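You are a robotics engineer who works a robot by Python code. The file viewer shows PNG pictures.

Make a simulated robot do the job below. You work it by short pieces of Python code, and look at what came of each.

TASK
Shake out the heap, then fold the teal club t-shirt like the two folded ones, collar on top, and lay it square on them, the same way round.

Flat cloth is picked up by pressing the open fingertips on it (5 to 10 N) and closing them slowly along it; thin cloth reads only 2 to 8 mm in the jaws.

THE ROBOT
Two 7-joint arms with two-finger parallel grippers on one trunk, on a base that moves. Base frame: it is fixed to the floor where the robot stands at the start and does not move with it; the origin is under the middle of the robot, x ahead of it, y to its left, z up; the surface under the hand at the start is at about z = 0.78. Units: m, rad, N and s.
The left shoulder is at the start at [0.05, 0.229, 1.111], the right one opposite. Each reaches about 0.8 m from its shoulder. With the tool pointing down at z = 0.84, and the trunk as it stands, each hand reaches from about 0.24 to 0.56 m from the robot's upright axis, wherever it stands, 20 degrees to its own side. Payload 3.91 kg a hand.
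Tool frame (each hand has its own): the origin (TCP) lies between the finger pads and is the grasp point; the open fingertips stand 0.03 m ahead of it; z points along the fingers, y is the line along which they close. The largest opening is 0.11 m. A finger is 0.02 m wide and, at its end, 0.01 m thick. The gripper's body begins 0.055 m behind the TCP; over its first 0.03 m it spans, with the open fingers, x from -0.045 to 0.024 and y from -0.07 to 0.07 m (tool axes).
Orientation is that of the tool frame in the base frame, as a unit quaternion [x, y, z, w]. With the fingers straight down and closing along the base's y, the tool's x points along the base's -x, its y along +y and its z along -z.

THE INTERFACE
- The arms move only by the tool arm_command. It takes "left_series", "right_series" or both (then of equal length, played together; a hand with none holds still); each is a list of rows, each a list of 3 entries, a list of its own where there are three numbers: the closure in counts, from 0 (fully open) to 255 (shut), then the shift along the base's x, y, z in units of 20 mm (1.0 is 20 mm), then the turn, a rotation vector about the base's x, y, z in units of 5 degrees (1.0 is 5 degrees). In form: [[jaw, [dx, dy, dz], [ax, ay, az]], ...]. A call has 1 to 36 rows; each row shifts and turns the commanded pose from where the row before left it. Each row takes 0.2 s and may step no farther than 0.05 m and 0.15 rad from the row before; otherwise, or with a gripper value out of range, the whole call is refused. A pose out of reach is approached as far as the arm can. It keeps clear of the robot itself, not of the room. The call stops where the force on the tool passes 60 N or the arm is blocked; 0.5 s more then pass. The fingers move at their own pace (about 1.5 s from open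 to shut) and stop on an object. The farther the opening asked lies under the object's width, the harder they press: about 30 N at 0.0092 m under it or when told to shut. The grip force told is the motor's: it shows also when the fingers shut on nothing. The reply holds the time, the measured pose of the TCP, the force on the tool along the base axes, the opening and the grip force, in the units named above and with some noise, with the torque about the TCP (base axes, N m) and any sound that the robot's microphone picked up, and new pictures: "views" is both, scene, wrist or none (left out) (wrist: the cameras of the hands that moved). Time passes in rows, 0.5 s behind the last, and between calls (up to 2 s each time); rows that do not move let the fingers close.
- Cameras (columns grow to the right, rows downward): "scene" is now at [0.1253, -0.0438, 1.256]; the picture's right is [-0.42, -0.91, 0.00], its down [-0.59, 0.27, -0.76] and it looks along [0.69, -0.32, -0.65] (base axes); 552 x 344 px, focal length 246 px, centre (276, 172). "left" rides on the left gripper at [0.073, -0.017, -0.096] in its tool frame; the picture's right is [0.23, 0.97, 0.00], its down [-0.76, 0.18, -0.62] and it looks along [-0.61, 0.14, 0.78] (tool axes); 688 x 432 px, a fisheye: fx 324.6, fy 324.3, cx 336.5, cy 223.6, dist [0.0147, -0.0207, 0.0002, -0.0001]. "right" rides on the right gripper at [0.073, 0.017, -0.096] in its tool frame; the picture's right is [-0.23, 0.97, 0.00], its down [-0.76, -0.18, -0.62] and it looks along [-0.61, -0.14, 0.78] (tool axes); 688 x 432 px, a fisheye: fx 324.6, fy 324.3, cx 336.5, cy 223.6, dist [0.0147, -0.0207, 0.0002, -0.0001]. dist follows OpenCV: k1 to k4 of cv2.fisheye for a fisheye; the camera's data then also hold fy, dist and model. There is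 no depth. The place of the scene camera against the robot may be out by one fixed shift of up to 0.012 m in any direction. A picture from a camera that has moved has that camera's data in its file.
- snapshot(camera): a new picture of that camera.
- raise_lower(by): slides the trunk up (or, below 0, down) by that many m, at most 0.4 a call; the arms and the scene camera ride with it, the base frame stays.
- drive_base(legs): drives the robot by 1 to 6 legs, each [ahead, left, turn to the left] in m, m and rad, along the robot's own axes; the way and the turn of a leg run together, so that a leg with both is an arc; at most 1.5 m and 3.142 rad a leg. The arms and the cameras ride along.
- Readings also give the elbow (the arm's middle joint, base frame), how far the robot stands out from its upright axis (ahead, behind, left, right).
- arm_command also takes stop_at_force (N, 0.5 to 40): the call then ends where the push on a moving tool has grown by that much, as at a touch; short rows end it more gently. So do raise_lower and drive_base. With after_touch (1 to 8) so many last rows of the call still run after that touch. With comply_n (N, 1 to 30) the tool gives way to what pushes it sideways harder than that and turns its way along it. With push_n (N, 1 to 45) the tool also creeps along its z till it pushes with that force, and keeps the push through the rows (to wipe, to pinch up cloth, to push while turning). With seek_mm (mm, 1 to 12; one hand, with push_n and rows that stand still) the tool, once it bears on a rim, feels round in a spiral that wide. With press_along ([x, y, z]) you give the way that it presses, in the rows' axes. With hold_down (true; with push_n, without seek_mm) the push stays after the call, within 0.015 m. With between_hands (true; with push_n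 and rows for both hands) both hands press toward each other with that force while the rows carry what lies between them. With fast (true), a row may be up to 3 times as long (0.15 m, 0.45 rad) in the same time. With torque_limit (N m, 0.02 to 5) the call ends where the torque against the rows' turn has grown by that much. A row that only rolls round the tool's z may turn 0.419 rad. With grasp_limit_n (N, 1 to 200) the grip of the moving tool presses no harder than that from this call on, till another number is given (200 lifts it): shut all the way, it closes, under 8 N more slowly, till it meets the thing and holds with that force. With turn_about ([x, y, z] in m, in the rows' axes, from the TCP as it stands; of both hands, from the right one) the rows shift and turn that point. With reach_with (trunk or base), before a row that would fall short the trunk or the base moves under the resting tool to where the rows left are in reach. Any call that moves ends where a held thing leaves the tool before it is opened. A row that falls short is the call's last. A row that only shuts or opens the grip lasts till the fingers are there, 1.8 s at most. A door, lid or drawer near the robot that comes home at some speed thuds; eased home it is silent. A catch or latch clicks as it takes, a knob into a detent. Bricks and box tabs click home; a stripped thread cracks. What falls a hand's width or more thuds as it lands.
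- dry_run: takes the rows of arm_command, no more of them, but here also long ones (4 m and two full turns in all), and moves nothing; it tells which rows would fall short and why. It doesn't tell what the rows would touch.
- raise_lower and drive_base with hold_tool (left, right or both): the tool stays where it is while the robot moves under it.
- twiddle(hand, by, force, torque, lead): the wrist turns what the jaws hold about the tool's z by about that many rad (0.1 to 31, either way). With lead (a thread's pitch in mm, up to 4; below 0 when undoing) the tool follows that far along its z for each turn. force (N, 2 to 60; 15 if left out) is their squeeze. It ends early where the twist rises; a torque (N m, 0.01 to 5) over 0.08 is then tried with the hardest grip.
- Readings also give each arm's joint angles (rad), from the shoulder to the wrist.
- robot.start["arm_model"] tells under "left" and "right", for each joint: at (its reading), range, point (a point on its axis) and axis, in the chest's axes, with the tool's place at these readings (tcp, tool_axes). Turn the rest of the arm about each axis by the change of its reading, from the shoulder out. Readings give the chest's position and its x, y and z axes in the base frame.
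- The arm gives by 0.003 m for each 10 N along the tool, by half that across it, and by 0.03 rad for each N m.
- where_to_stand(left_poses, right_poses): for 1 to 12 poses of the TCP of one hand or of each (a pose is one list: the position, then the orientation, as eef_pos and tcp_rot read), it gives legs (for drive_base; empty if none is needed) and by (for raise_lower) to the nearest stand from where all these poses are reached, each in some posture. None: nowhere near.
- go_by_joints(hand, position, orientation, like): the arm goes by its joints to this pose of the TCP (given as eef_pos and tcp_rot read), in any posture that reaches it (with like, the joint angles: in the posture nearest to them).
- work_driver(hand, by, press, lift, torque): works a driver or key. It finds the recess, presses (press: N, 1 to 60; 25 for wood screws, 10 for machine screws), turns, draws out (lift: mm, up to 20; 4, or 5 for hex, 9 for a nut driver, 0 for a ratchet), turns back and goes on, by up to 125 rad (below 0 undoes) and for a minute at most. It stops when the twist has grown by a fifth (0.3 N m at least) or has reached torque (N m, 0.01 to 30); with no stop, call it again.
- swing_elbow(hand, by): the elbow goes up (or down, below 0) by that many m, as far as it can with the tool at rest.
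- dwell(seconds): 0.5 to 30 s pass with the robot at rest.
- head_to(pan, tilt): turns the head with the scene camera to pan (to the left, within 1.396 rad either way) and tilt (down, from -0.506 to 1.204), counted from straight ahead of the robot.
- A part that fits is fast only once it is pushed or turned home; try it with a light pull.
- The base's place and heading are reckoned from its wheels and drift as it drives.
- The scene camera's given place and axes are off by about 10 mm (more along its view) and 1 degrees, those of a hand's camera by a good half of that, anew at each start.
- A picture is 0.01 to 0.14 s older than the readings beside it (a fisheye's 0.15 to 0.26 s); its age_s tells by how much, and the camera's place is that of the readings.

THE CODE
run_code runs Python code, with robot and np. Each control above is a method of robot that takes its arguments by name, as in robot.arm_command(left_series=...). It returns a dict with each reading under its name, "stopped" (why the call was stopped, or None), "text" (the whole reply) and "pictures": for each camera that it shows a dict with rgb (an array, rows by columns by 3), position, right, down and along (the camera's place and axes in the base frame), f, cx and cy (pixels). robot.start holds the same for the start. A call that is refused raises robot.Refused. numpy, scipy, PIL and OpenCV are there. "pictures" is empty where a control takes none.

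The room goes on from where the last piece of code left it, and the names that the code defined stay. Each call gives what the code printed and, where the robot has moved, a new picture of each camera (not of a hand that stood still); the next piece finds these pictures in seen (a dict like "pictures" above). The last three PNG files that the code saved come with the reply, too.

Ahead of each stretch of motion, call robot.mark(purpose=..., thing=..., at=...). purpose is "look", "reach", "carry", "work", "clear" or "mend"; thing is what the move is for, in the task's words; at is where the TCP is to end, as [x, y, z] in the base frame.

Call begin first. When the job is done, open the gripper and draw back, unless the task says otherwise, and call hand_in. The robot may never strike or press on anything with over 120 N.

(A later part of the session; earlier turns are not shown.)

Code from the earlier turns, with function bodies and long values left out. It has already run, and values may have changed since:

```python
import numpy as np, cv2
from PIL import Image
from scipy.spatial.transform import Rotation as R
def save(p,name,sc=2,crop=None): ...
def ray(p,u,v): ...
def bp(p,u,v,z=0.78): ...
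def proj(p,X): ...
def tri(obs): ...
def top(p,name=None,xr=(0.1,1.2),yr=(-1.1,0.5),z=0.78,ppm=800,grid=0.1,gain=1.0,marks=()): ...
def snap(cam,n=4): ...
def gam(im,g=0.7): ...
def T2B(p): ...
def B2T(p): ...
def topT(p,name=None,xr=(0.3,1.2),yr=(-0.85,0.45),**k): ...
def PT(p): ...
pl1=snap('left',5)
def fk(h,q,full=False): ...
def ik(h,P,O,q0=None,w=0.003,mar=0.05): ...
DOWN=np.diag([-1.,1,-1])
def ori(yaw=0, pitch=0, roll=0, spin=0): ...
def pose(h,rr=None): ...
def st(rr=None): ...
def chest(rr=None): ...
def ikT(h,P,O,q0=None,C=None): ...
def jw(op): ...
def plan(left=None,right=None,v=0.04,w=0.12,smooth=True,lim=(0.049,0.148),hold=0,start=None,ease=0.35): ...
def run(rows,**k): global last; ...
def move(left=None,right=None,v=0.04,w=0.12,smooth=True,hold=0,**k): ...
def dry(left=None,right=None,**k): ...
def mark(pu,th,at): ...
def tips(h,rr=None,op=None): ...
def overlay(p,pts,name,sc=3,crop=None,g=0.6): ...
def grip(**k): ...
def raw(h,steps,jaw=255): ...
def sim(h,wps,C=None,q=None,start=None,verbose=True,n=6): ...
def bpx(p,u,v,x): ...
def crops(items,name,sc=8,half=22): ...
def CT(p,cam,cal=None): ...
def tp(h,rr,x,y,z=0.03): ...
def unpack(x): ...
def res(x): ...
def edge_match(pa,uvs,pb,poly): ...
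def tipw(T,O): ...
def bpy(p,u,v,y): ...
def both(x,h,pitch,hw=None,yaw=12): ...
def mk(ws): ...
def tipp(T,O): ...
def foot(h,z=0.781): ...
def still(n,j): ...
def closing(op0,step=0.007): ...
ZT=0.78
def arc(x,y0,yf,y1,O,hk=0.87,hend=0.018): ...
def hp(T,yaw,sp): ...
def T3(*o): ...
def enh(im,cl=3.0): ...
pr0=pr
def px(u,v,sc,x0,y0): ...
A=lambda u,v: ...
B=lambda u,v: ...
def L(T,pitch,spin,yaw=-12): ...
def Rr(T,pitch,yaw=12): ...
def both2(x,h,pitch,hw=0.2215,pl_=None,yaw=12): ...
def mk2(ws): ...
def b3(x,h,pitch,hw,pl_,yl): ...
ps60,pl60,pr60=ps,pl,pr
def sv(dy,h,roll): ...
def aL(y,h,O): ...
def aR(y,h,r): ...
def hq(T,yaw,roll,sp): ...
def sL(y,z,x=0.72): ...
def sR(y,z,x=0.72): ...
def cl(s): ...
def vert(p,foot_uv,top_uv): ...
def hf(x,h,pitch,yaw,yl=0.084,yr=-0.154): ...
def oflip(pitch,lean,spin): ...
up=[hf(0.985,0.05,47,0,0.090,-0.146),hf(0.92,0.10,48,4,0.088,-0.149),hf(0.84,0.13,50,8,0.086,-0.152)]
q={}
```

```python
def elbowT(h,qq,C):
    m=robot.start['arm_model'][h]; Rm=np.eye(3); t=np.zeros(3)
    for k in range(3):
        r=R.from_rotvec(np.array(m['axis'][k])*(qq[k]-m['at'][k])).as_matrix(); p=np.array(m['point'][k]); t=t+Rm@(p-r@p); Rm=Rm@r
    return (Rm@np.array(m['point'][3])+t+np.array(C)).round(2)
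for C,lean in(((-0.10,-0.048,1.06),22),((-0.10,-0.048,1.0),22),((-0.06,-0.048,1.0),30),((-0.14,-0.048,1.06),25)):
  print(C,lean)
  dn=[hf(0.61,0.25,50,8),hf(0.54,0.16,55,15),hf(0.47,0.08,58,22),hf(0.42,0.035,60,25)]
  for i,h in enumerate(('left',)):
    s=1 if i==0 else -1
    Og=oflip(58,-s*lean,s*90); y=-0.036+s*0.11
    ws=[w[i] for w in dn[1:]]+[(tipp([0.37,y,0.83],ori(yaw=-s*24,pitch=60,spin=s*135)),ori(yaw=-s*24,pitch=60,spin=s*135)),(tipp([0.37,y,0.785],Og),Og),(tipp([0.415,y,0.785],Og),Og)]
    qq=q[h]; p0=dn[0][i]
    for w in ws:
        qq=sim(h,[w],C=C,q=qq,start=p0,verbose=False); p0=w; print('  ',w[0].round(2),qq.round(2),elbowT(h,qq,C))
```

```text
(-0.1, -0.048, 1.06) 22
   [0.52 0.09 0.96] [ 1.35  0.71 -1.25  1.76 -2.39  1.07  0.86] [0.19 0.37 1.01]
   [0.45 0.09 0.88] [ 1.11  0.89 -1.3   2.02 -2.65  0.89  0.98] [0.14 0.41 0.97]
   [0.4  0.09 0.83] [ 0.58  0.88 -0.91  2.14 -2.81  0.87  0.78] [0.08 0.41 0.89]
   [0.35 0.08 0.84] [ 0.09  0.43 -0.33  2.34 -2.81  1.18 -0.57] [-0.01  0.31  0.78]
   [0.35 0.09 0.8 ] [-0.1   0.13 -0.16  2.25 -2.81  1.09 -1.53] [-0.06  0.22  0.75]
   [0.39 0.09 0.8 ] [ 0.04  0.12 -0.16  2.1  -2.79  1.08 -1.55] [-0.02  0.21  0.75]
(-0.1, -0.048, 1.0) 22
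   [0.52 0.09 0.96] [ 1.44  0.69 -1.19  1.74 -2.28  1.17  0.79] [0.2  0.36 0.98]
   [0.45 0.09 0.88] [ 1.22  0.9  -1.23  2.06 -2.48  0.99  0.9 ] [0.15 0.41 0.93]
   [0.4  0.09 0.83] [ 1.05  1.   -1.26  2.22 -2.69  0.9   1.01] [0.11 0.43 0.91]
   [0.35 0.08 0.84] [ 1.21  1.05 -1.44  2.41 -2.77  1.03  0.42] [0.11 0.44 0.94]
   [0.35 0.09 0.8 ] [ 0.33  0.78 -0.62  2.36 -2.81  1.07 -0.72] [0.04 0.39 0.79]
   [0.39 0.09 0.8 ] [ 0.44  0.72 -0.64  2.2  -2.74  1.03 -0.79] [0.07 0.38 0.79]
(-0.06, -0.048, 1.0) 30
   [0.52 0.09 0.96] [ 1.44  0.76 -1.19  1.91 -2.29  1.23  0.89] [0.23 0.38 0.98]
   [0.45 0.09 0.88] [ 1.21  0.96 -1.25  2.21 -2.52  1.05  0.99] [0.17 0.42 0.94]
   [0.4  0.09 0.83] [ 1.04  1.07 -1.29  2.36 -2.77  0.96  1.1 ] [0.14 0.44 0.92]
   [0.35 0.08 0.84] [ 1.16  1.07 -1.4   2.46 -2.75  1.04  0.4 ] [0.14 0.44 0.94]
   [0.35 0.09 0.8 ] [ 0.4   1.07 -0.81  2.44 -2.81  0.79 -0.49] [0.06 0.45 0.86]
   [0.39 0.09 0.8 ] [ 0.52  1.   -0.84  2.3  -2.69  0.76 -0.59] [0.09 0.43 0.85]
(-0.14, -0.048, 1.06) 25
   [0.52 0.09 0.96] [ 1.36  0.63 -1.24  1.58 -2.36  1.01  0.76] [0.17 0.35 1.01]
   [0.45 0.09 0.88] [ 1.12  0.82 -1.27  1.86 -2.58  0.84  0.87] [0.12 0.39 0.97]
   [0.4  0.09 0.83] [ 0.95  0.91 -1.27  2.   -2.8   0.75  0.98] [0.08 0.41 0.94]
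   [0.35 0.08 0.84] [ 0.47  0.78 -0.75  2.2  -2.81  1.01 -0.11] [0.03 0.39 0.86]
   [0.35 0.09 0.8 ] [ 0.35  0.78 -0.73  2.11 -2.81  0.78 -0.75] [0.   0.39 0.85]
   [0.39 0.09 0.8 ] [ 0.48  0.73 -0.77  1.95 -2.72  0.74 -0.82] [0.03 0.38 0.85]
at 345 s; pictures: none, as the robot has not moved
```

```python
q0=np.array([1.1,1.0,-1.3,2.1,-2.5,0.95,0.9])
for C in((0.03,-0.048,1.06),(-0.03,-0.048,1.06),(-0.03,-0.048,1.0),(0.03,-0.048,1.14)):
  print(C)
  for lean in(25,38,50):
    for p in(45,55,65):
      Og=oflip(p,-lean,90); out=[]
      qq=q0.copy(); p0=(tipp([0.47,0.08,0.88],ori(yaw=-30,pitch=40,spin=180)),ori(yaw=-30,pitch=40,spin=180))
      qq,e,a=ikT('left',*p0,qq,C)
      for T in([0.37,0.09,0.785],[0.415,0.07,0.785]):
        w=(tipp(T,Og),Og); qq=sim('left',[w],C=C,q=qq,start=p0,verbose=False); p0=w
        _,e,a=ikT('left',*w,qq,C); out.append('%s %s %.3f'%(qq.round(2),elbowT('left',qq,C),e))
      print('  ',lean,p,' | '.join(out))
```

```text
(0.03, -0.048, 1.06)
   25 45 [ 0.17  1.18 -0.83  2.46 -2.81  0.73 -0.44] [0.12 0.46 0.93] 0.032 | [ 0.17  0.91 -0.69  2.46 -2.76  1.05 -0.6 ] [0.13 0.42 0.87] 0.004
   25 55 [-0.5   0.67 -0.23  2.46 -2.81  0.65 -1.13] [-0.02  0.37  0.84] 0.028 | [-0.31  0.39 -0.25  2.46 -2.81  1.   -1.3 ] [0.01 0.29 0.78] 0.004
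   25 65 [-0.66  0.46 -0.16  2.46 -2.81  0.48 -1.45] [-0.08  0.31  0.83] 0.014 | [-0.47  0.26 -0.19  2.44 -2.81  0.76 -1.56] [-0.04  0.26  0.78] 0.000
   38 45 [ 0.31  1.37 -1.01  2.46 -2.81  0.4  -0.34] [0.11 0.48 0.99] 0.007 | [ 0.47  1.21 -1.04  2.39 -2.64  0.55 -0.47] [0.15 0.46 0.95] 0.000
   38 55 [-0.4   1.13 -0.36  2.46 -2.81  0.38 -0.73] [0.04 0.46 0.93] 0.004 | [-0.08  1.01 -0.54  2.39 -2.69  0.54 -0.82] [0.08 0.44 0.89] 0.000
   38 65 [-0.58  0.94 -0.23  2.45 -2.81  0.29 -1.04] [-0.01  0.43  0.89] 0.000 | [-0.28  0.87 -0.4   2.36 -2.75  0.41 -1.06] [0.04 0.41 0.86] 0.000
   50 45 [ 0.89  1.44 -1.64  2.36 -2.81  0.05 -0.29] [0.13 0.49 1.02] 0.000 | [ 1.12  1.28 -1.78  2.25 -2.68  0.09 -0.32] [0.17 0.47 1.01] 0.000
   50 55 [-0.09  1.36 -0.69  2.35 -2.81  0.03 -0.57] [0.09 0.48 0.98] 0.000 | [ 0.44  1.26 -1.12  2.25 -2.65  0.1  -0.64] [0.13 0.47 0.96] 0.000
   50 65 [-0.37  1.24 -0.45  2.32 -2.81 -0.04 -0.82] [0.06 0.47 0.95] 0.000 | [ 0.08  1.18 -0.79  2.23 -2.77  0.04 -0.79] [0.1  0.46 0.93] 0.000
(-0.03, -0.048, 1.06)
   25 45 [ 0.74  1.17 -1.28  2.44 -2.81  0.85 -0.23] [0.12 0.46 0.96] 0.000 | [ 0.83  1.03 -1.28  2.29 -2.71  0.88 -0.3 ] [0.15 0.44 0.95] 0.000
   25 55 [-0.21  0.69 -0.33  2.44 -2.81  0.91 -1.  ] [-0.01  0.37  0.82] 0.000 | [-0.01  0.59 -0.42  2.31 -2.8   0.97 -1.03] [0.04 0.35 0.8 ] 0.000
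   25 65 [-0.41  0.41 -0.17  2.41 -2.78  0.73 -1.43] [-0.08  0.3   0.79] 0.000 | [-0.22  0.33 -0.24  2.29 -2.81  0.8  -1.43] [-0.02  0.28  0.77] 0.000
   38 45 [ 1.02  1.29 -1.62  2.33 -2.76  0.39 -0.23] [0.11 0.47 1.  ] 0.000 | [ 1.12  1.15 -1.64  2.2  -2.63  0.41 -0.28] [0.15 0.46 1.  ] 0.000
   38 55 [ 0.16  1.2  -0.78  2.34 -2.81  0.4  -0.54] [0.05 0.46 0.94] 0.000 | [ 0.38  1.06 -0.9   2.21 -2.66  0.46 -0.67] [0.09 0.44 0.91] 0.000
   38 65 [-0.2   1.01 -0.45  2.31 -2.81  0.32 -0.87] [0.   0.44 0.89] 0.000 | [ 0.06  0.92 -0.61  2.2  -2.72  0.39 -0.93] [0.05 0.42 0.86] 0.000
   50 45 [ 1.37  1.29 -2.03  2.19 -2.58 -0.01 -0.37] [0.12 0.47 1.03] 0.000 | [ 1.42  1.14 -2.02  2.06 -2.53 -0.01 -0.33] [0.16 0.45 1.03] 0.000
   50 55 [ 0.68  1.31 -1.35  2.2  -2.81  0.   -0.42] [0.08 0.48 0.99] 0.000 | [ 0.95  1.18 -1.55  2.07 -2.76  0.02 -0.39] [0.13 0.46 0.98] 0.000
   50 65 [ 0.19  1.24 -0.88  2.18 -2.81 -0.04 -0.68] [0.05 0.47 0.95] 0.000 | [ 0.53  1.14 -1.14  2.06 -2.79 -0.   -0.63] [0.1  0.46 0.94] 0.000
(-0.03, -0.048, 1.0)
   25 45 [ 1.16  1.22 -1.47  2.46 -2.5   0.84 -0.27] [0.14 0.47 0.95] 0.014 | [ 1.16  1.08 -1.43  2.38 -2.53  0.93 -0.24] [0.17 0.45 0.94] 0.000
   25 55 [ 0.6   1.2  -1.04  2.46 -2.81  0.77 -0.34] [0.1  0.46 0.9 ] 0.023 | [ 0.6   1.01 -0.95  2.42 -2.79  0.97 -0.42] [0.13 0.43 0.86] 0.000
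   25 65 [-0.22  0.7  -0.27  2.46 -2.81  0.74 -1.06] [-0.01  0.38  0.76] 0.021 | [-0.08  0.4  -0.26  2.42 -2.81  1.01 -1.28] [0.02 0.3  0.71] 0.000
   38 45 [ 1.11  1.36 -1.49  2.43 -2.4   0.49 -0.44] [0.1  0.48 0.96] 0.000 | [ 1.17  1.2  -1.48  2.29 -2.33  0.53 -0.47] [0.14 0.46 0.95] 0.000
   38 55 [ 0.73  1.36 -1.22  2.46 -2.81  0.44 -0.28] [0.08 0.48 0.94] 0.000 | [ 0.85  1.2  -1.25  2.32 -2.67  0.5  -0.4 ] [0.12 0.46 0.92] 0.000
   38 65 [-0.09  1.16 -0.44  2.45 -2.81  0.43 -0.67] [0.03 0.46 0.87] 0.000 | [ 0.2   1.02 -0.62  2.33 -2.68  0.51 -0.79] [0.07 0.44 0.84] 0.000
   50 45 [ 1.07  1.39 -1.5   2.3  -1.6   0.24 -1.27] [0.09 0.48 0.97] 0.000 | [ 1.12  1.23 -1.48  2.16 -1.63  0.29 -1.2 ] [0.13 0.47 0.95] 0.000
   50 55 [ 1.25  1.4  -1.79  2.32 -2.6   0.04 -0.46] [0.09 0.48 0.97] 0.000 | [ 1.33  1.24 -1.8   2.19 -2.54  0.07 -0.43] [0.13 0.47 0.97] 0.000
   50 65 [ 0.35  1.36 -0.91  2.32 -2.81  0.03 -0.52] [0.06 0.48 0.93] 0.000 | [ 0.77  1.24 -1.26  2.19 -2.7   0.07 -0.56] [0.11 0.47 0.92] 0.000
(0.03, -0.048, 1.14)
   25 45 [-0.46  0.6  -0.29  2.39 -2.81  0.85 -1.12] [-0.02  0.35  0.9 ] 0.000 | [-0.26  0.52 -0.37  2.29 -2.8   0.94 -1.13] [0.03 0.33 0.87] 0.000
   25 55 [-0.63  0.34 -0.15  2.35 -2.72  0.66 -1.57] [-0.08  0.28  0.89] 0.000 | [-0.44  0.26 -0.21  2.26 -2.77  0.77 -1.55] [-0.03  0.26  0.86] 0.000
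   25 65 [-0.7   0.29 -0.14  2.28 -2.56  0.4  -1.87] [-0.1   0.27  0.9 ] 0.000 | [-0.53  0.18 -0.17  2.2  -2.63  0.52 -1.85] [-0.06  0.23  0.87] 0.000
   38 45 [-0.13  1.13 -0.71  2.29 -2.81  0.37 -0.63] [0.08 0.46 1.  ] 0.000 | [ 0.11  1.03 -0.84  2.19 -2.66  0.45 -0.73] [0.11 0.44 0.97] 0.000
   38 55 [-0.41  0.96 -0.46  2.25 -2.81  0.26 -0.94] [0.02 0.43 0.96] 0.000 | [-0.16  0.9  -0.6   2.17 -2.73  0.35 -0.97] [0.06 0.42 0.94] 0.000
   38 65 [-0.52  0.85 -0.39  2.19 -2.81  0.1  -1.18] [-0.01  0.41  0.95] 0.000 | [-0.29  0.8  -0.51  2.12 -2.77  0.19 -1.17] [0.03 0.4  0.92] 0.000
   50 45 [ 0.36  1.27 -1.25  2.14 -2.81 -0.02 -0.48] [0.12 0.47 1.04] 0.000 | [ 0.67  1.16 -1.48  2.05 -2.76  0.01 -0.43] [0.17 0.46 1.03] 0.000
   50 55 [-0.03  1.19 -0.88  2.12 -2.81 -0.08 -0.74] [0.09 0.46 1.01] 0.000 | [ 0.29  1.12 -1.11  2.03 -2.79 -0.03 -0.67] [0.13 0.45 1.  ] 0.000
   50 65 [-0.21  1.11 -0.72  2.07 -2.81 -0.18 -0.96] [0.06 0.45 0.99] 0.000 | [ 0.07  1.04 -0.9   1.99 -2.81 -0.11 -0.89] [0.1  0.44 0.97] 0.000
at 345 s; pictures: none, as the robot has not moved
```

```python
mark('work','teal club t-shirt (fold in half)',[0.40,-0.035,0.83])
up=[hf(0.995,0.048,47,0,0.090,-0.146),hf(0.945,0.135,49,3,0.088,-0.149),hf(0.87,0.235,52,8,0.086,-0.152)]
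move(left=[w[0] for w in up],right=[w[1] for w in up],v=0.028,hold=1); st()
ps=CT(snap('scene',4),'scene'); save(gam(ps['rgb'],0.6),'a.png',2.5)
```

```text
t 347.6 stopped None chest [ 0.228 -0.048  1.059]
left [0.8469 0.0886 1.029 ] z [ 0.77 -0.1  -0.62] y [-0.14 -0.99 -0.01] F [-0.6 -0.1 -0.4] open 0.004 grip 10.0 q [ 1.54  0.61 -1.24  1.67 -2.26  1.31  0.89] elb [0.54 0.35 1.06]
right [ 0.847  -0.1554  1.0334] z [ 0.78  0.11 -0.61] y [ 0.14 -0.99  0.  ] F [-0.2  0.6 -0.3] open 0.0033 grip 29.6 q [ 1.57  0.56 -1.27  1.66 -2.29  1.32  0.95] elb [ 0.55 -0.42  1.06]
at 348 s; pictures: scene, right, left, a.png
```

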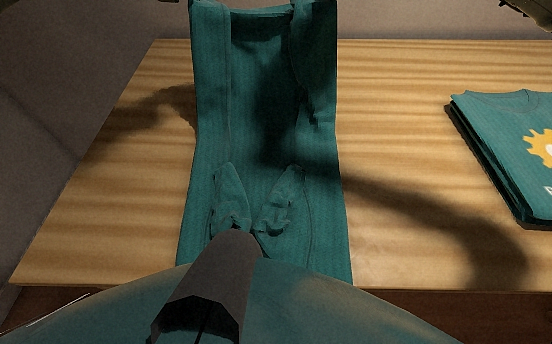

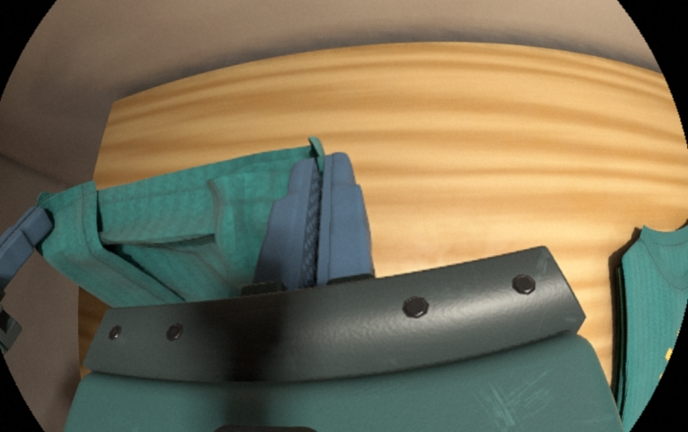

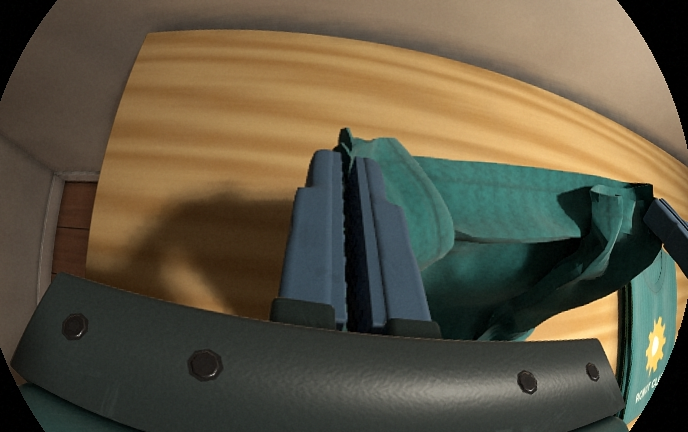

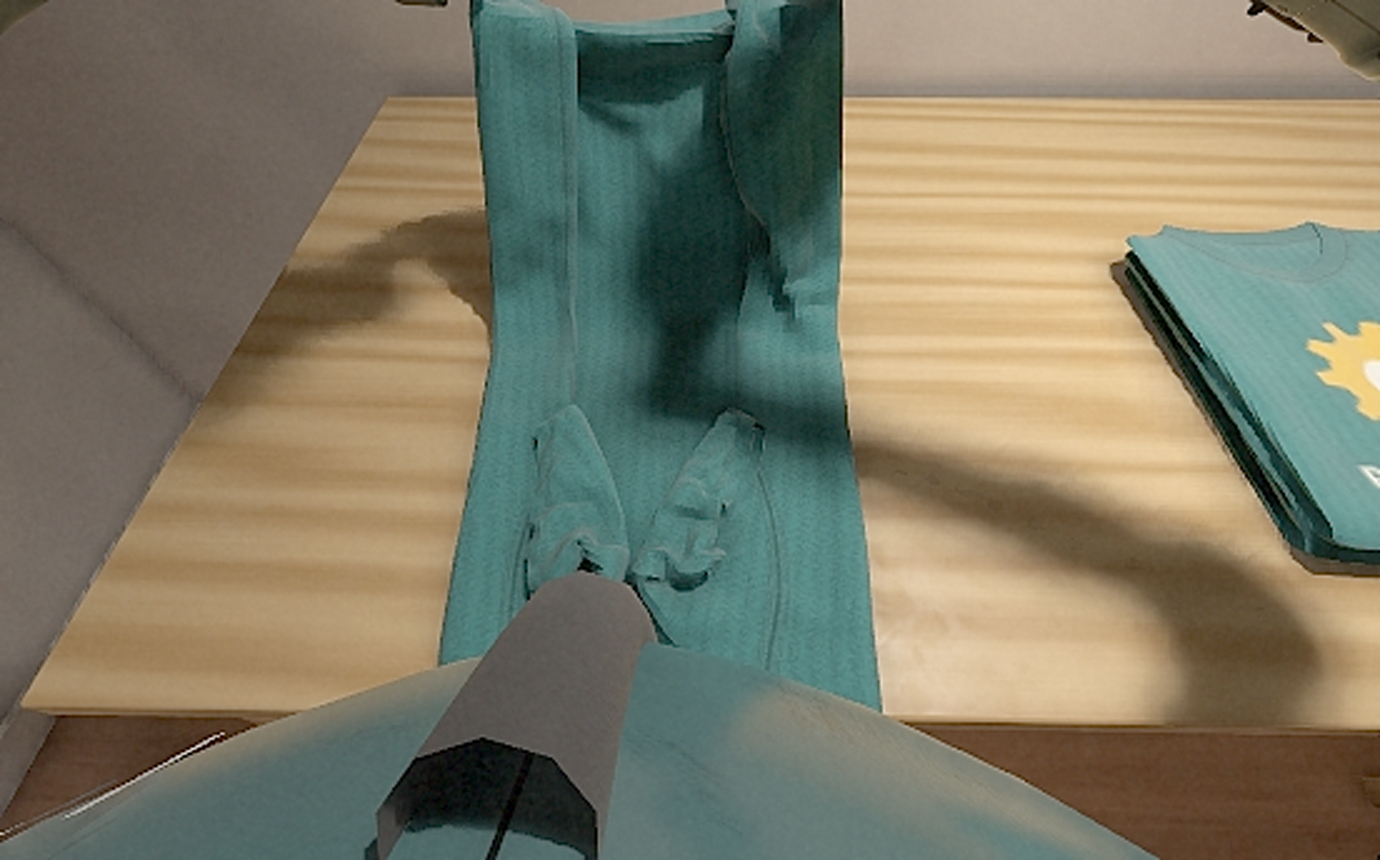

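```python
last=robot.drive_base(legs=[[-0.255,0,0]]); st()
ps=CT(snap('scene',6),'scene'); save(gam(ps['rgb'],0.6),'a.png',2.5)
top(dict(ps,rgb=gam(ps['rgb'],0.7)),'t.png',xr=(0.3,0.85),yr=(-0.3,0.25),z=0.785,ppm=1600,grid=0.05)
```

```text
t 350.4 stopped None chest [-0.033 -0.049  1.059]
left [0.5845 0.0871 1.0284] z [ 0.77 -0.1  -0.62] y [-0.14 -0.99 -0.01] F [-0.7 -0.2 -0.5] open 0.004 grip 10.1 q [ 1.54  0.61 -1.24  1.68 -2.27  1.31  0.9 ] elb [0.28 0.34 1.06]
right [ 0.5856 -0.1568  1.0328] z [ 0.78  0.11 -0.62] y [ 0.14 -0.99  0.  ] F [ 0.   0.3 -0.2] open 0.0033 grip 30.3 q [ 1.56  0.56 -1.27  1.66 -2.29  1.32  0.95] elb [ 0.29 -0.42  1.06]
at 351 s; pictures: scene, right, left, a.png, t.png
```

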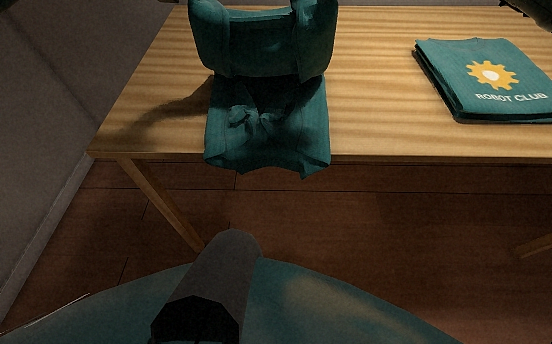

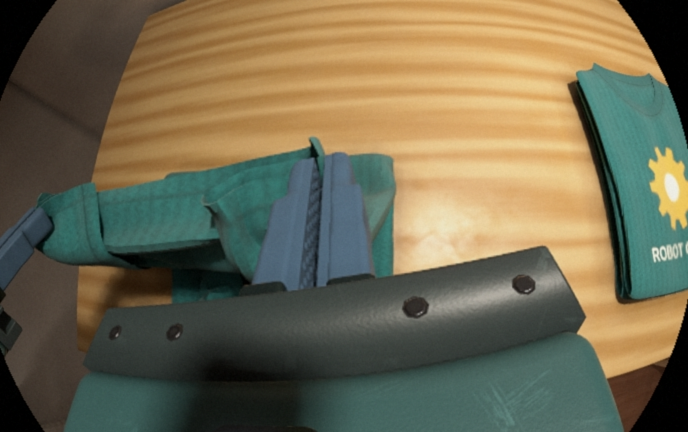

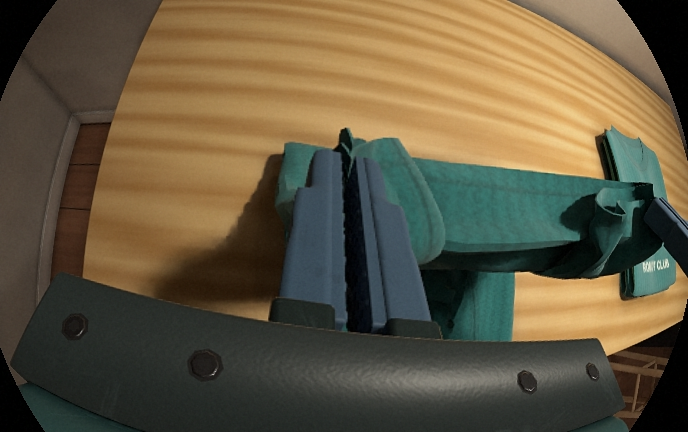

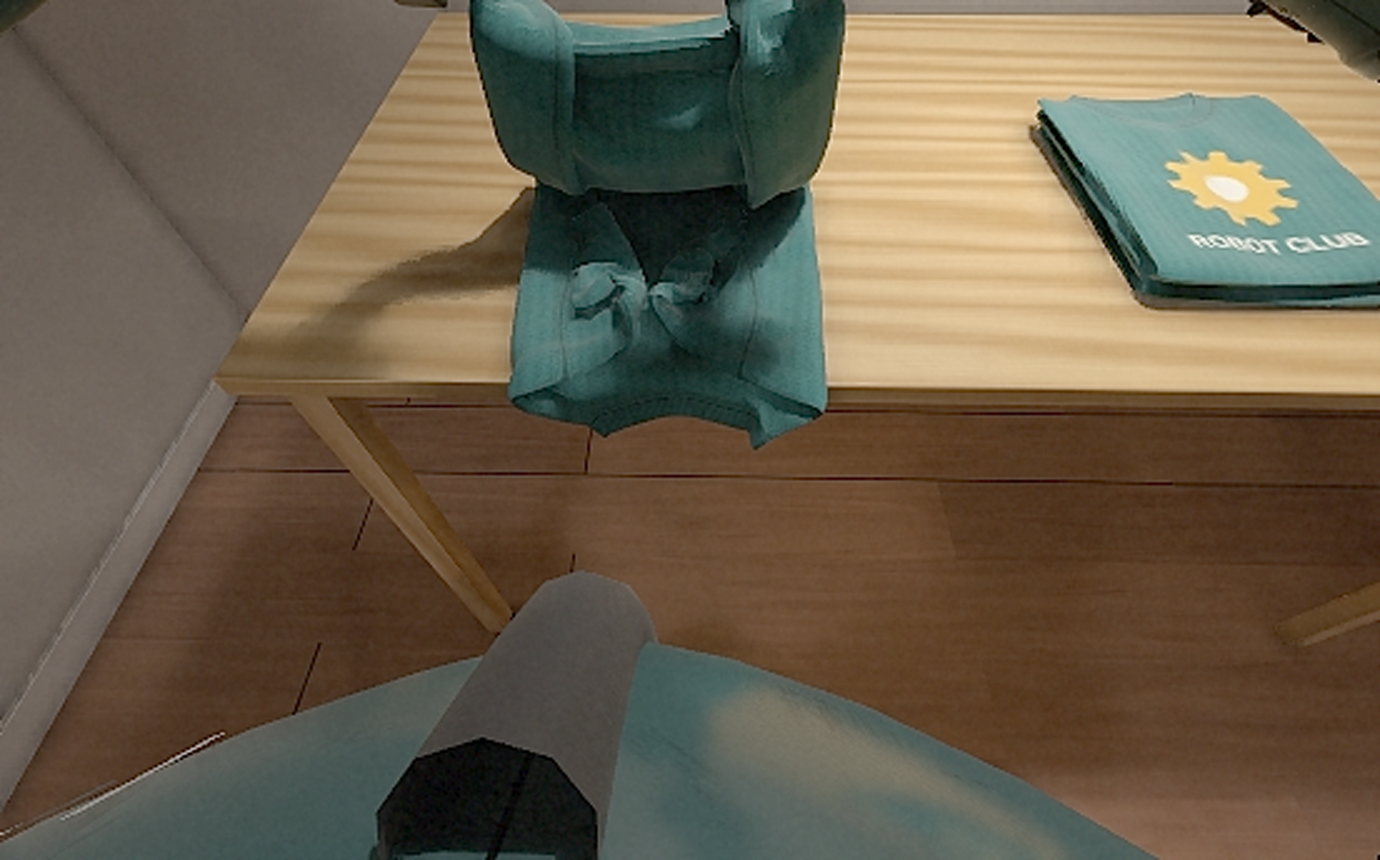

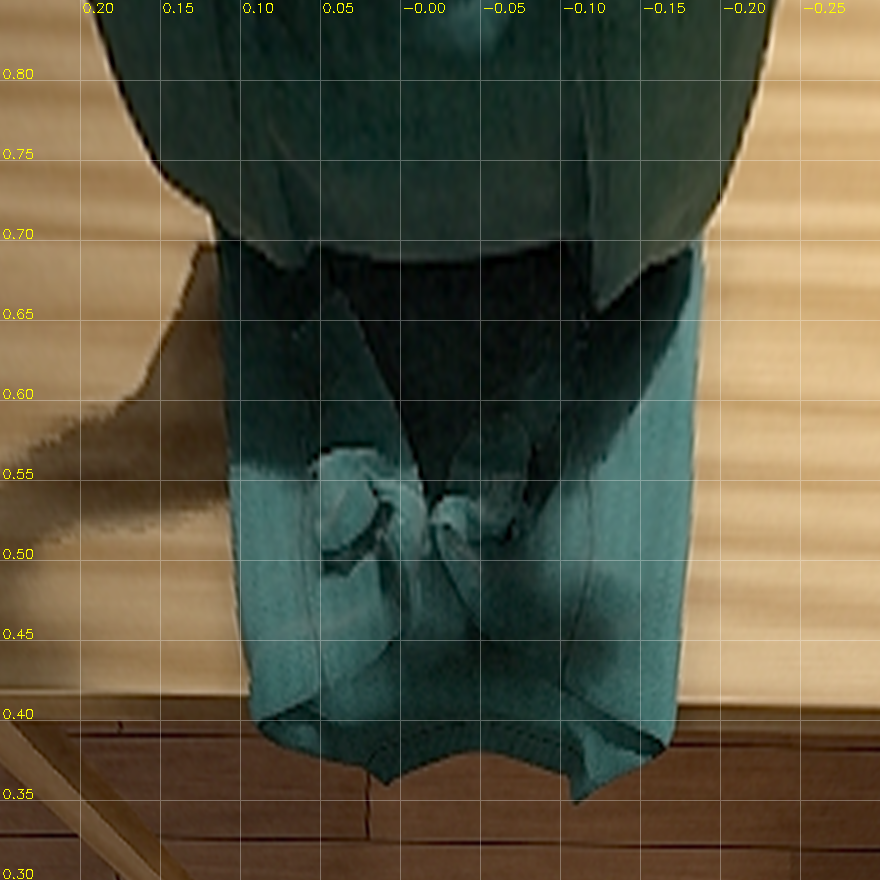

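```python
dn=[hf(0.56,0.165,53,13,0.083,-0.155),hf(0.505,0.095,54,19,0.081,-0.157),hf(0.472,0.052,55,23,0.080,-0.158)]
wl=[w[0] for w in dn]; wr=[w[1] for w in dn]
sim('left',wl); sim('right',wr); dry(wl,wr,v=0.025)
move(left=wl,right=wr,v=0.025,hold=1); st()
pl=CT(snap('left',3),'left'); pr=CT(snap('right',3),'right'); ps=CT(snap('scene',6),'scene')
a=top(dict(pl,rgb=gam(pl['rgb'],0.6)),None,xr=(0.35,0.8),yr=(-0.2,0.18),z=0.80,ppm=1800,grid=0.05)
b=top(dict(pr,rgb=gam(pr['rgb'],0.6)),None,xr=(0.35,0.8),yr=(-0.25,0.13),z=0.80,ppm=1800,grid=0.05)
Image.fromarray(np.hstack([a,b])).save('a.png')
top(dict(ps,rgb=gam(ps['rgb'],0.7)),'t.png',xr=(0.3,0.85),yr=(-0.3,0.25),z=0.80,ppm=1600,grid=0.05)
```

```text
left [0.54 0.09 0.96] [ 1.38  0.76 -1.28  1.94 -2.39  1.2   0.99] err 0.0 0.0
left [0.48 0.09 0.89] [ 1.21  0.9  -1.35  2.14 -2.58  1.07  1.06] err 0.0 0.0
left [0.45 0.09 0.85] [ 1.08  0.97 -1.39  2.21 -2.74  0.96  1.1 ] err 0.0 0.0
right [ 0.54 -0.16  0.96] [ 1.41  0.71 -1.32  1.93 -2.41  1.23  1.05] err 0.0 0.0
right [ 0.48 -0.16  0.89] [ 1.24  0.84 -1.39  2.13 -2.6   1.11  1.12] err 0.0 0.0
right [ 0.45 -0.17  0.85] [ 1.12  0.92 -1.44  2.21 -2.77  1.01  1.15] err 0.0 0.0
10 rows
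every row is in reach
t 354.0 stopped None chest [-0.034 -0.049  1.059]
left [0.4503 0.0898 0.8489] z [ 0.75 -0.32 -0.58] y [-0.39 -0.92 -0.  ] F [-0.5 -0.5  0. ] open 0.004 grip 10.3 q [ 1.08  0.96 -1.39  2.21 -2.74  0.96  1.09] elb [0.18 0.42 0.97]
right [ 0.4497 -0.1683  0.85  ] z [ 0.75  0.32 -0.57] y [ 0.39 -0.92 -0.  ] F [-0.1  0.4 -0.1] open 0.0033 grip 30.1 q [ 1.12  0.92 -1.44  2.21 -2.77  1.01  1.15] elb [ 0.2  -0.51  0.97]
at 354 s; pictures: scene, right, left, a.png, t.png
```

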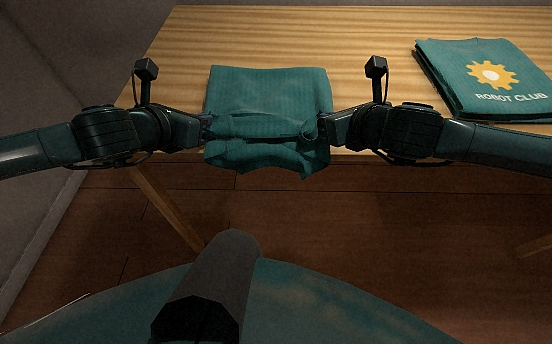

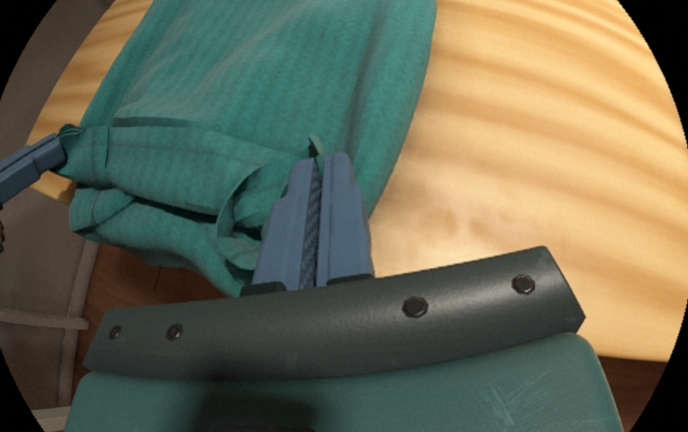

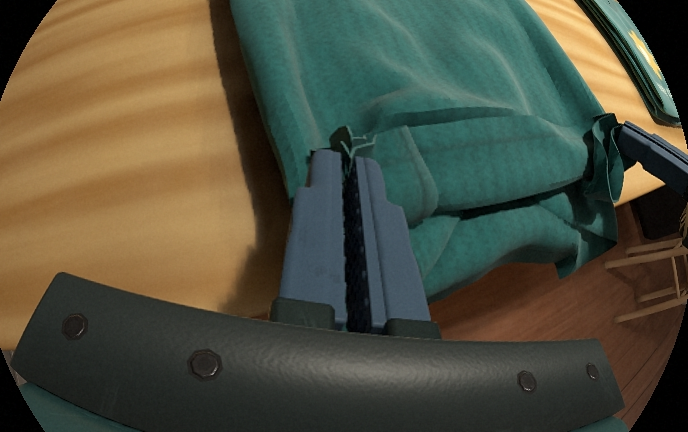

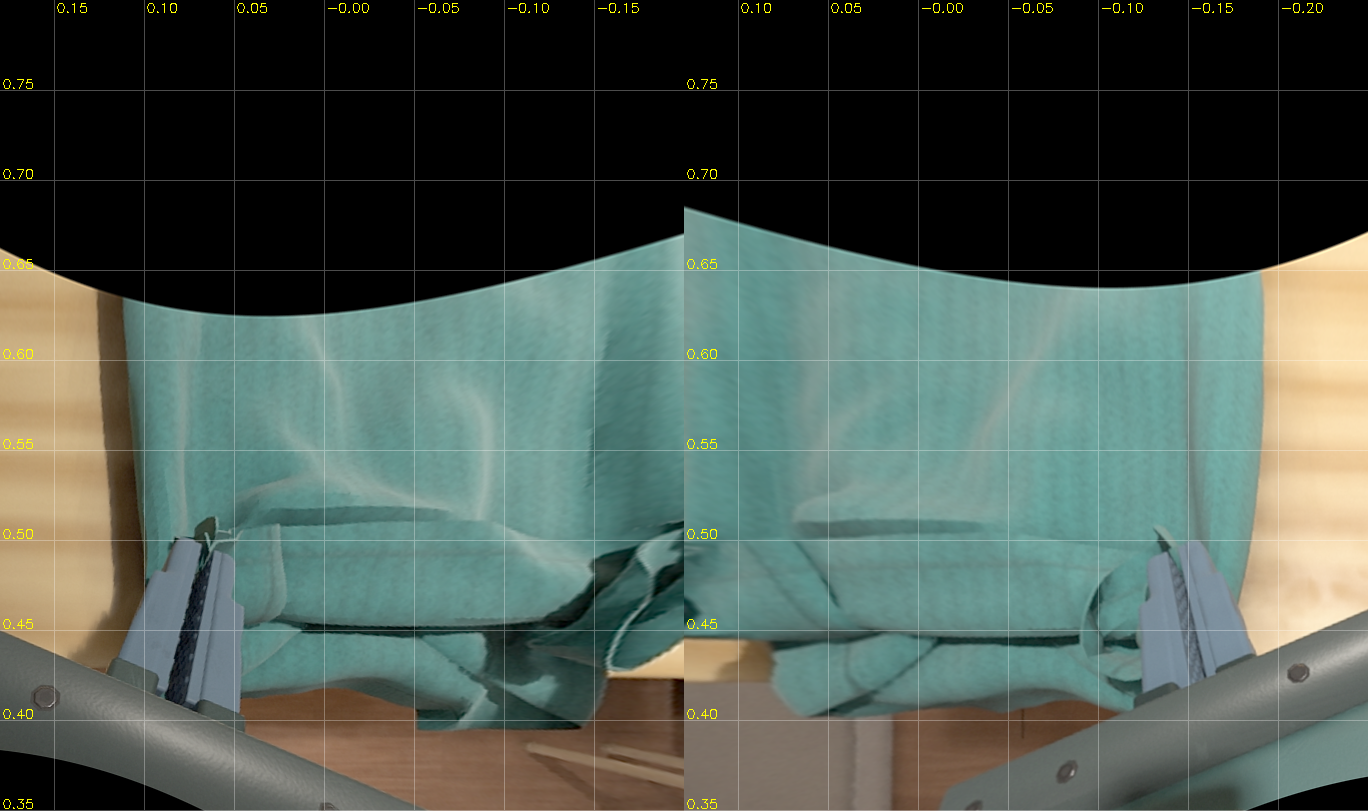

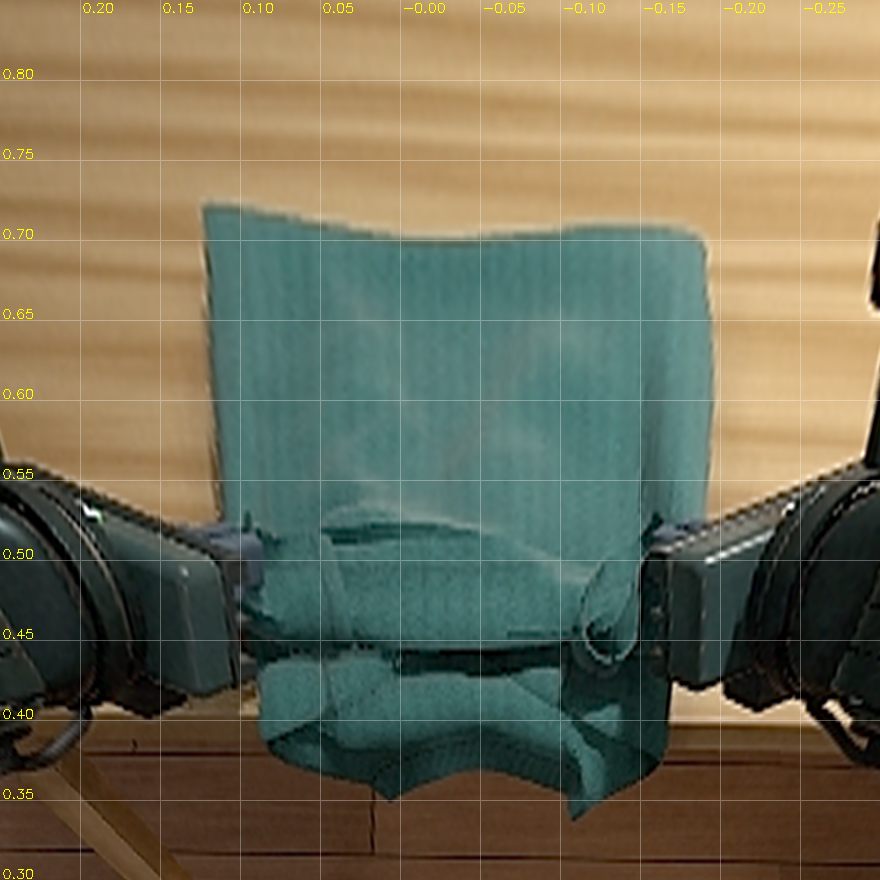

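```python
pl=CT(snap('left',8),'left'); pr=CT(snap('right',8),'right'); ps=CT(snap('scene',12),'scene')
save(enh(gam(pl['rgb'],0.6)[80:330,320:660],2),'a.png',4)
save(enh(gam(pr['rgb'],0.7)[90:330,30:370],2),'b.png',4)
save(enh(gam(ps['rgb'],0.6)[55:190,180:360],2),'c.png',7)
```

```text
at 354 s; pictures: a.png, b.png, c.png
```

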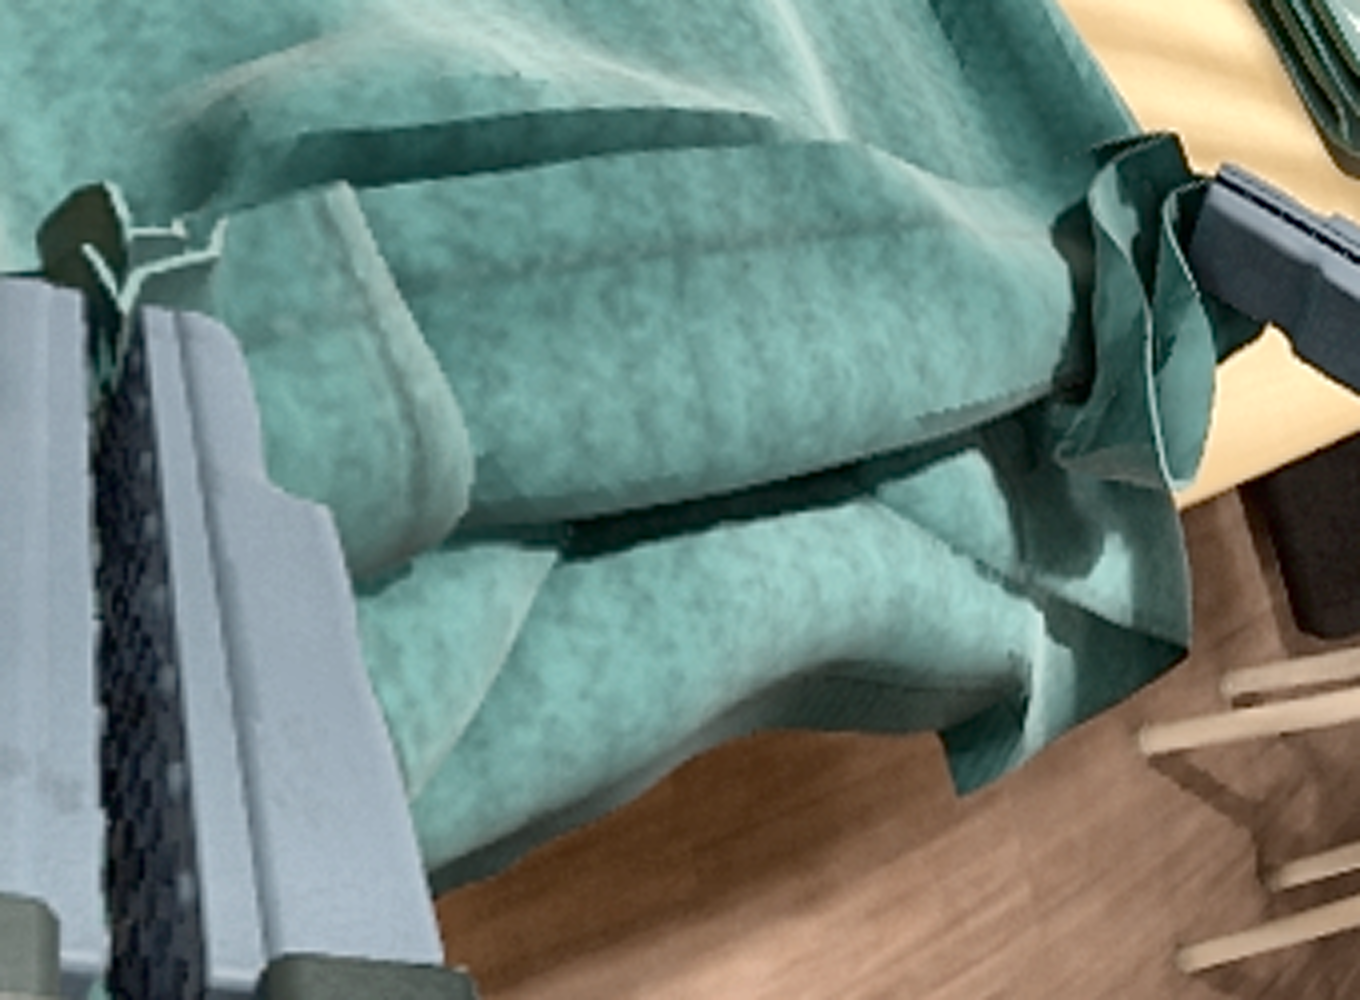

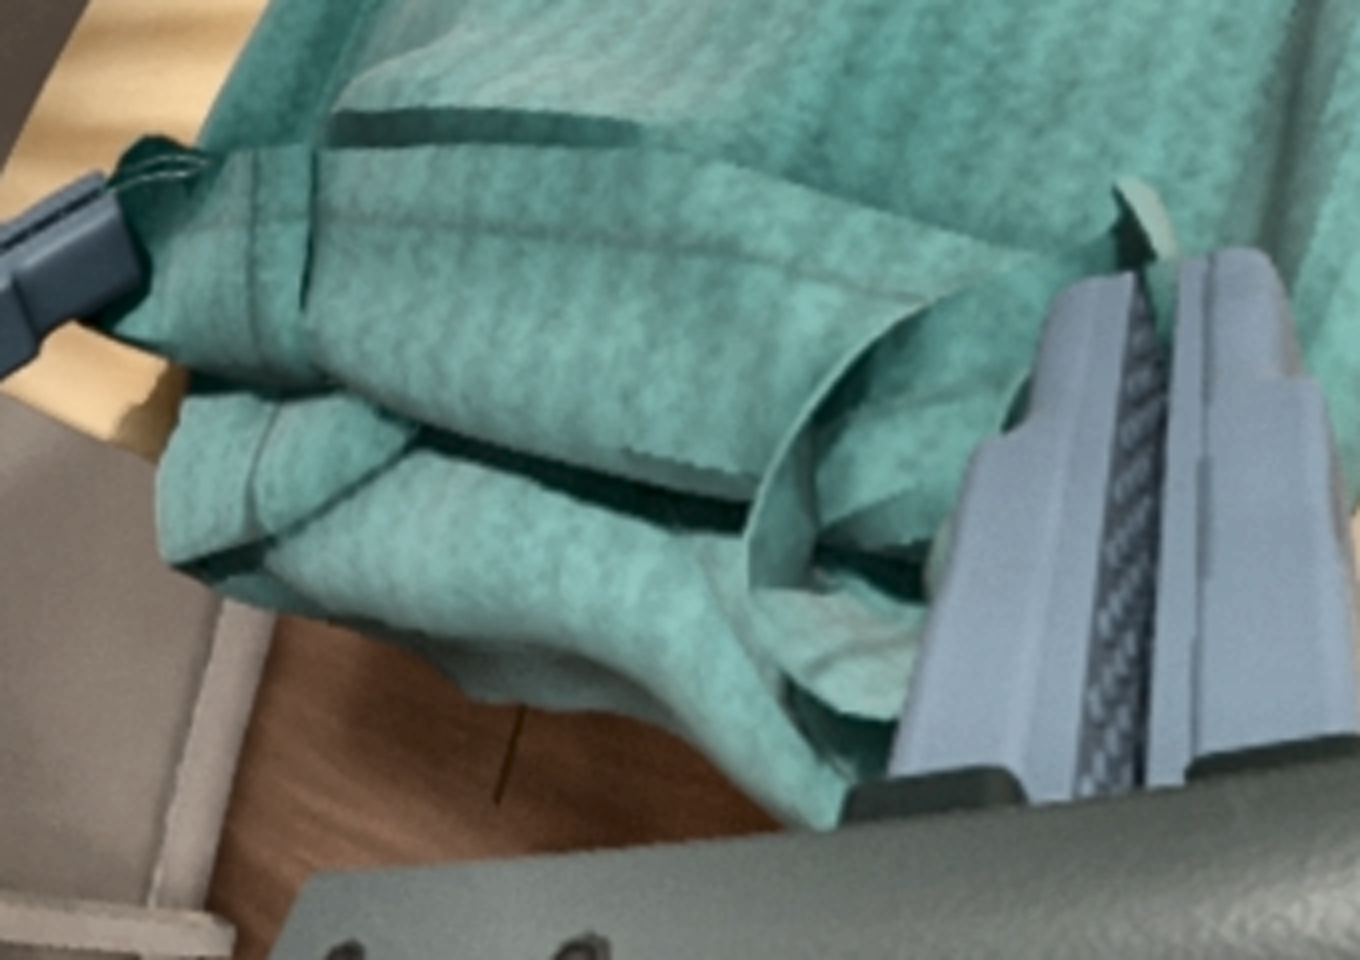

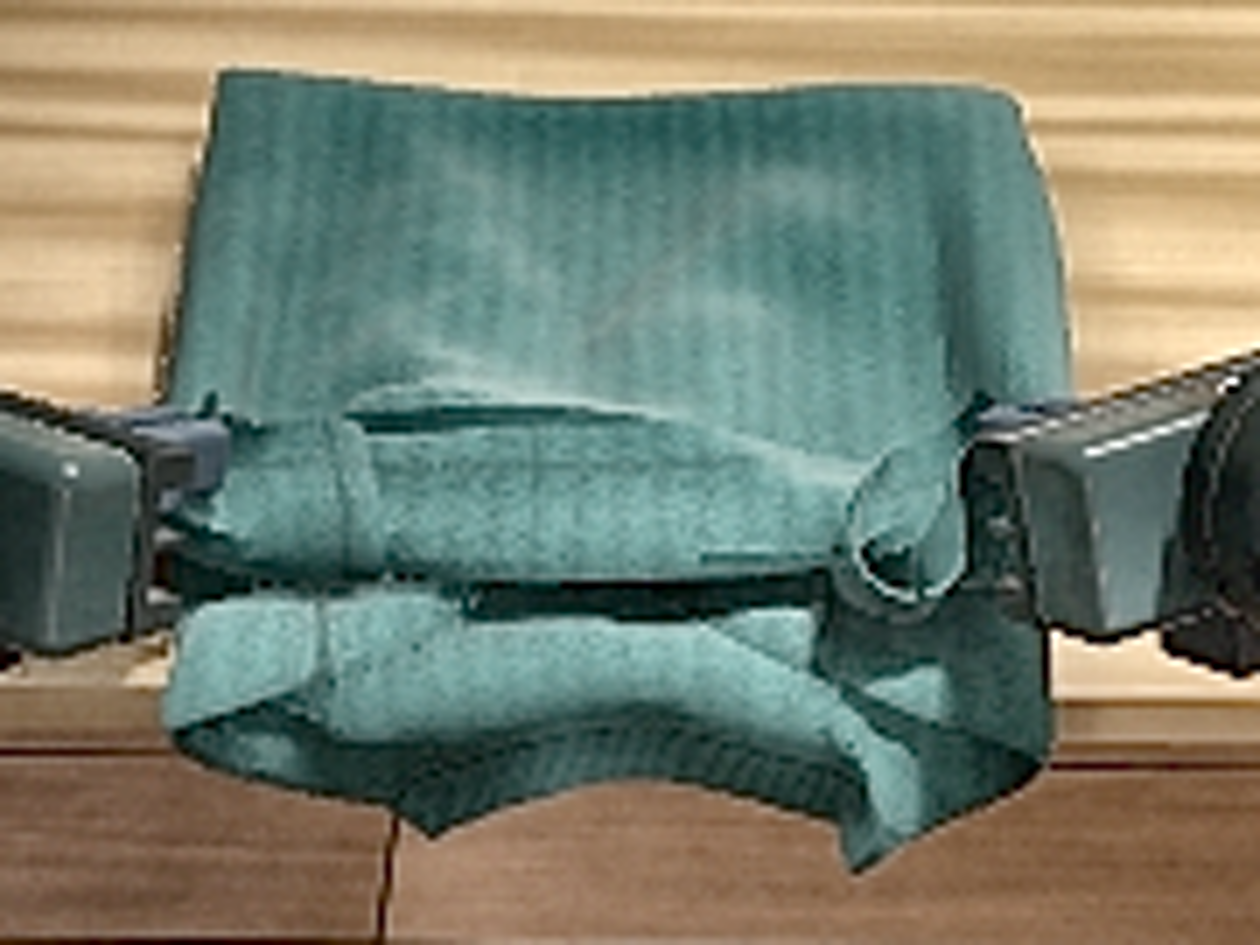

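```python
w1=hf(0.462,0.058,55,24,0.080,-0.158); w2=hf(0.425,0.052,53,28,0.081,-0.159)
mark('clear','teal club t-shirt',w2[0][0])
move(left=[w1[0],w2[0]+(jw(0.012),)],right=[w1[1],w2[1]+(jw(0.012),)],v=0.014,hold=2); st()
pl=CT(snap('left',4),'left'); pr=CT(snap('right',4),'right'); ps=CT(snap('scene',8),'scene')
Image.fromarray(np.hstack([gam(pl['rgb'],0.6),gam(pr['rgb'],0.7)])).save('a.png')
save(enh(gam(ps['rgb'],0.6)[55:190,180:360],2),'c.png',7)
```

```text
t 355.4 stopped None chest [-0.034 -0.049  1.059]
left [0.403  0.0919 0.8506] z [ 0.71 -0.38 -0.6 ] y [-0.47 -0.88  0.  ] F [-0.4 -0.1 -0.1] open 0.0121 grip 0.2 q [ 1.05  1.07 -1.39  2.35 -2.7   0.94  1.04] elb [0.16 0.44 0.98]
right [ 0.4038 -0.1696  0.8499] z [ 0.71  0.38 -0.6 ] y [ 0.47 -0.88  0.  ] F [ 0.2  0.3 -0.3] open 0.0123 grip 0.6 q [ 1.09  1.   -1.44  2.35 -2.74  1.    1.1 ] elb [ 0.18 -0.53  0.98]
at 356 s; pictures: scene, right, left, a.png, c.png
```

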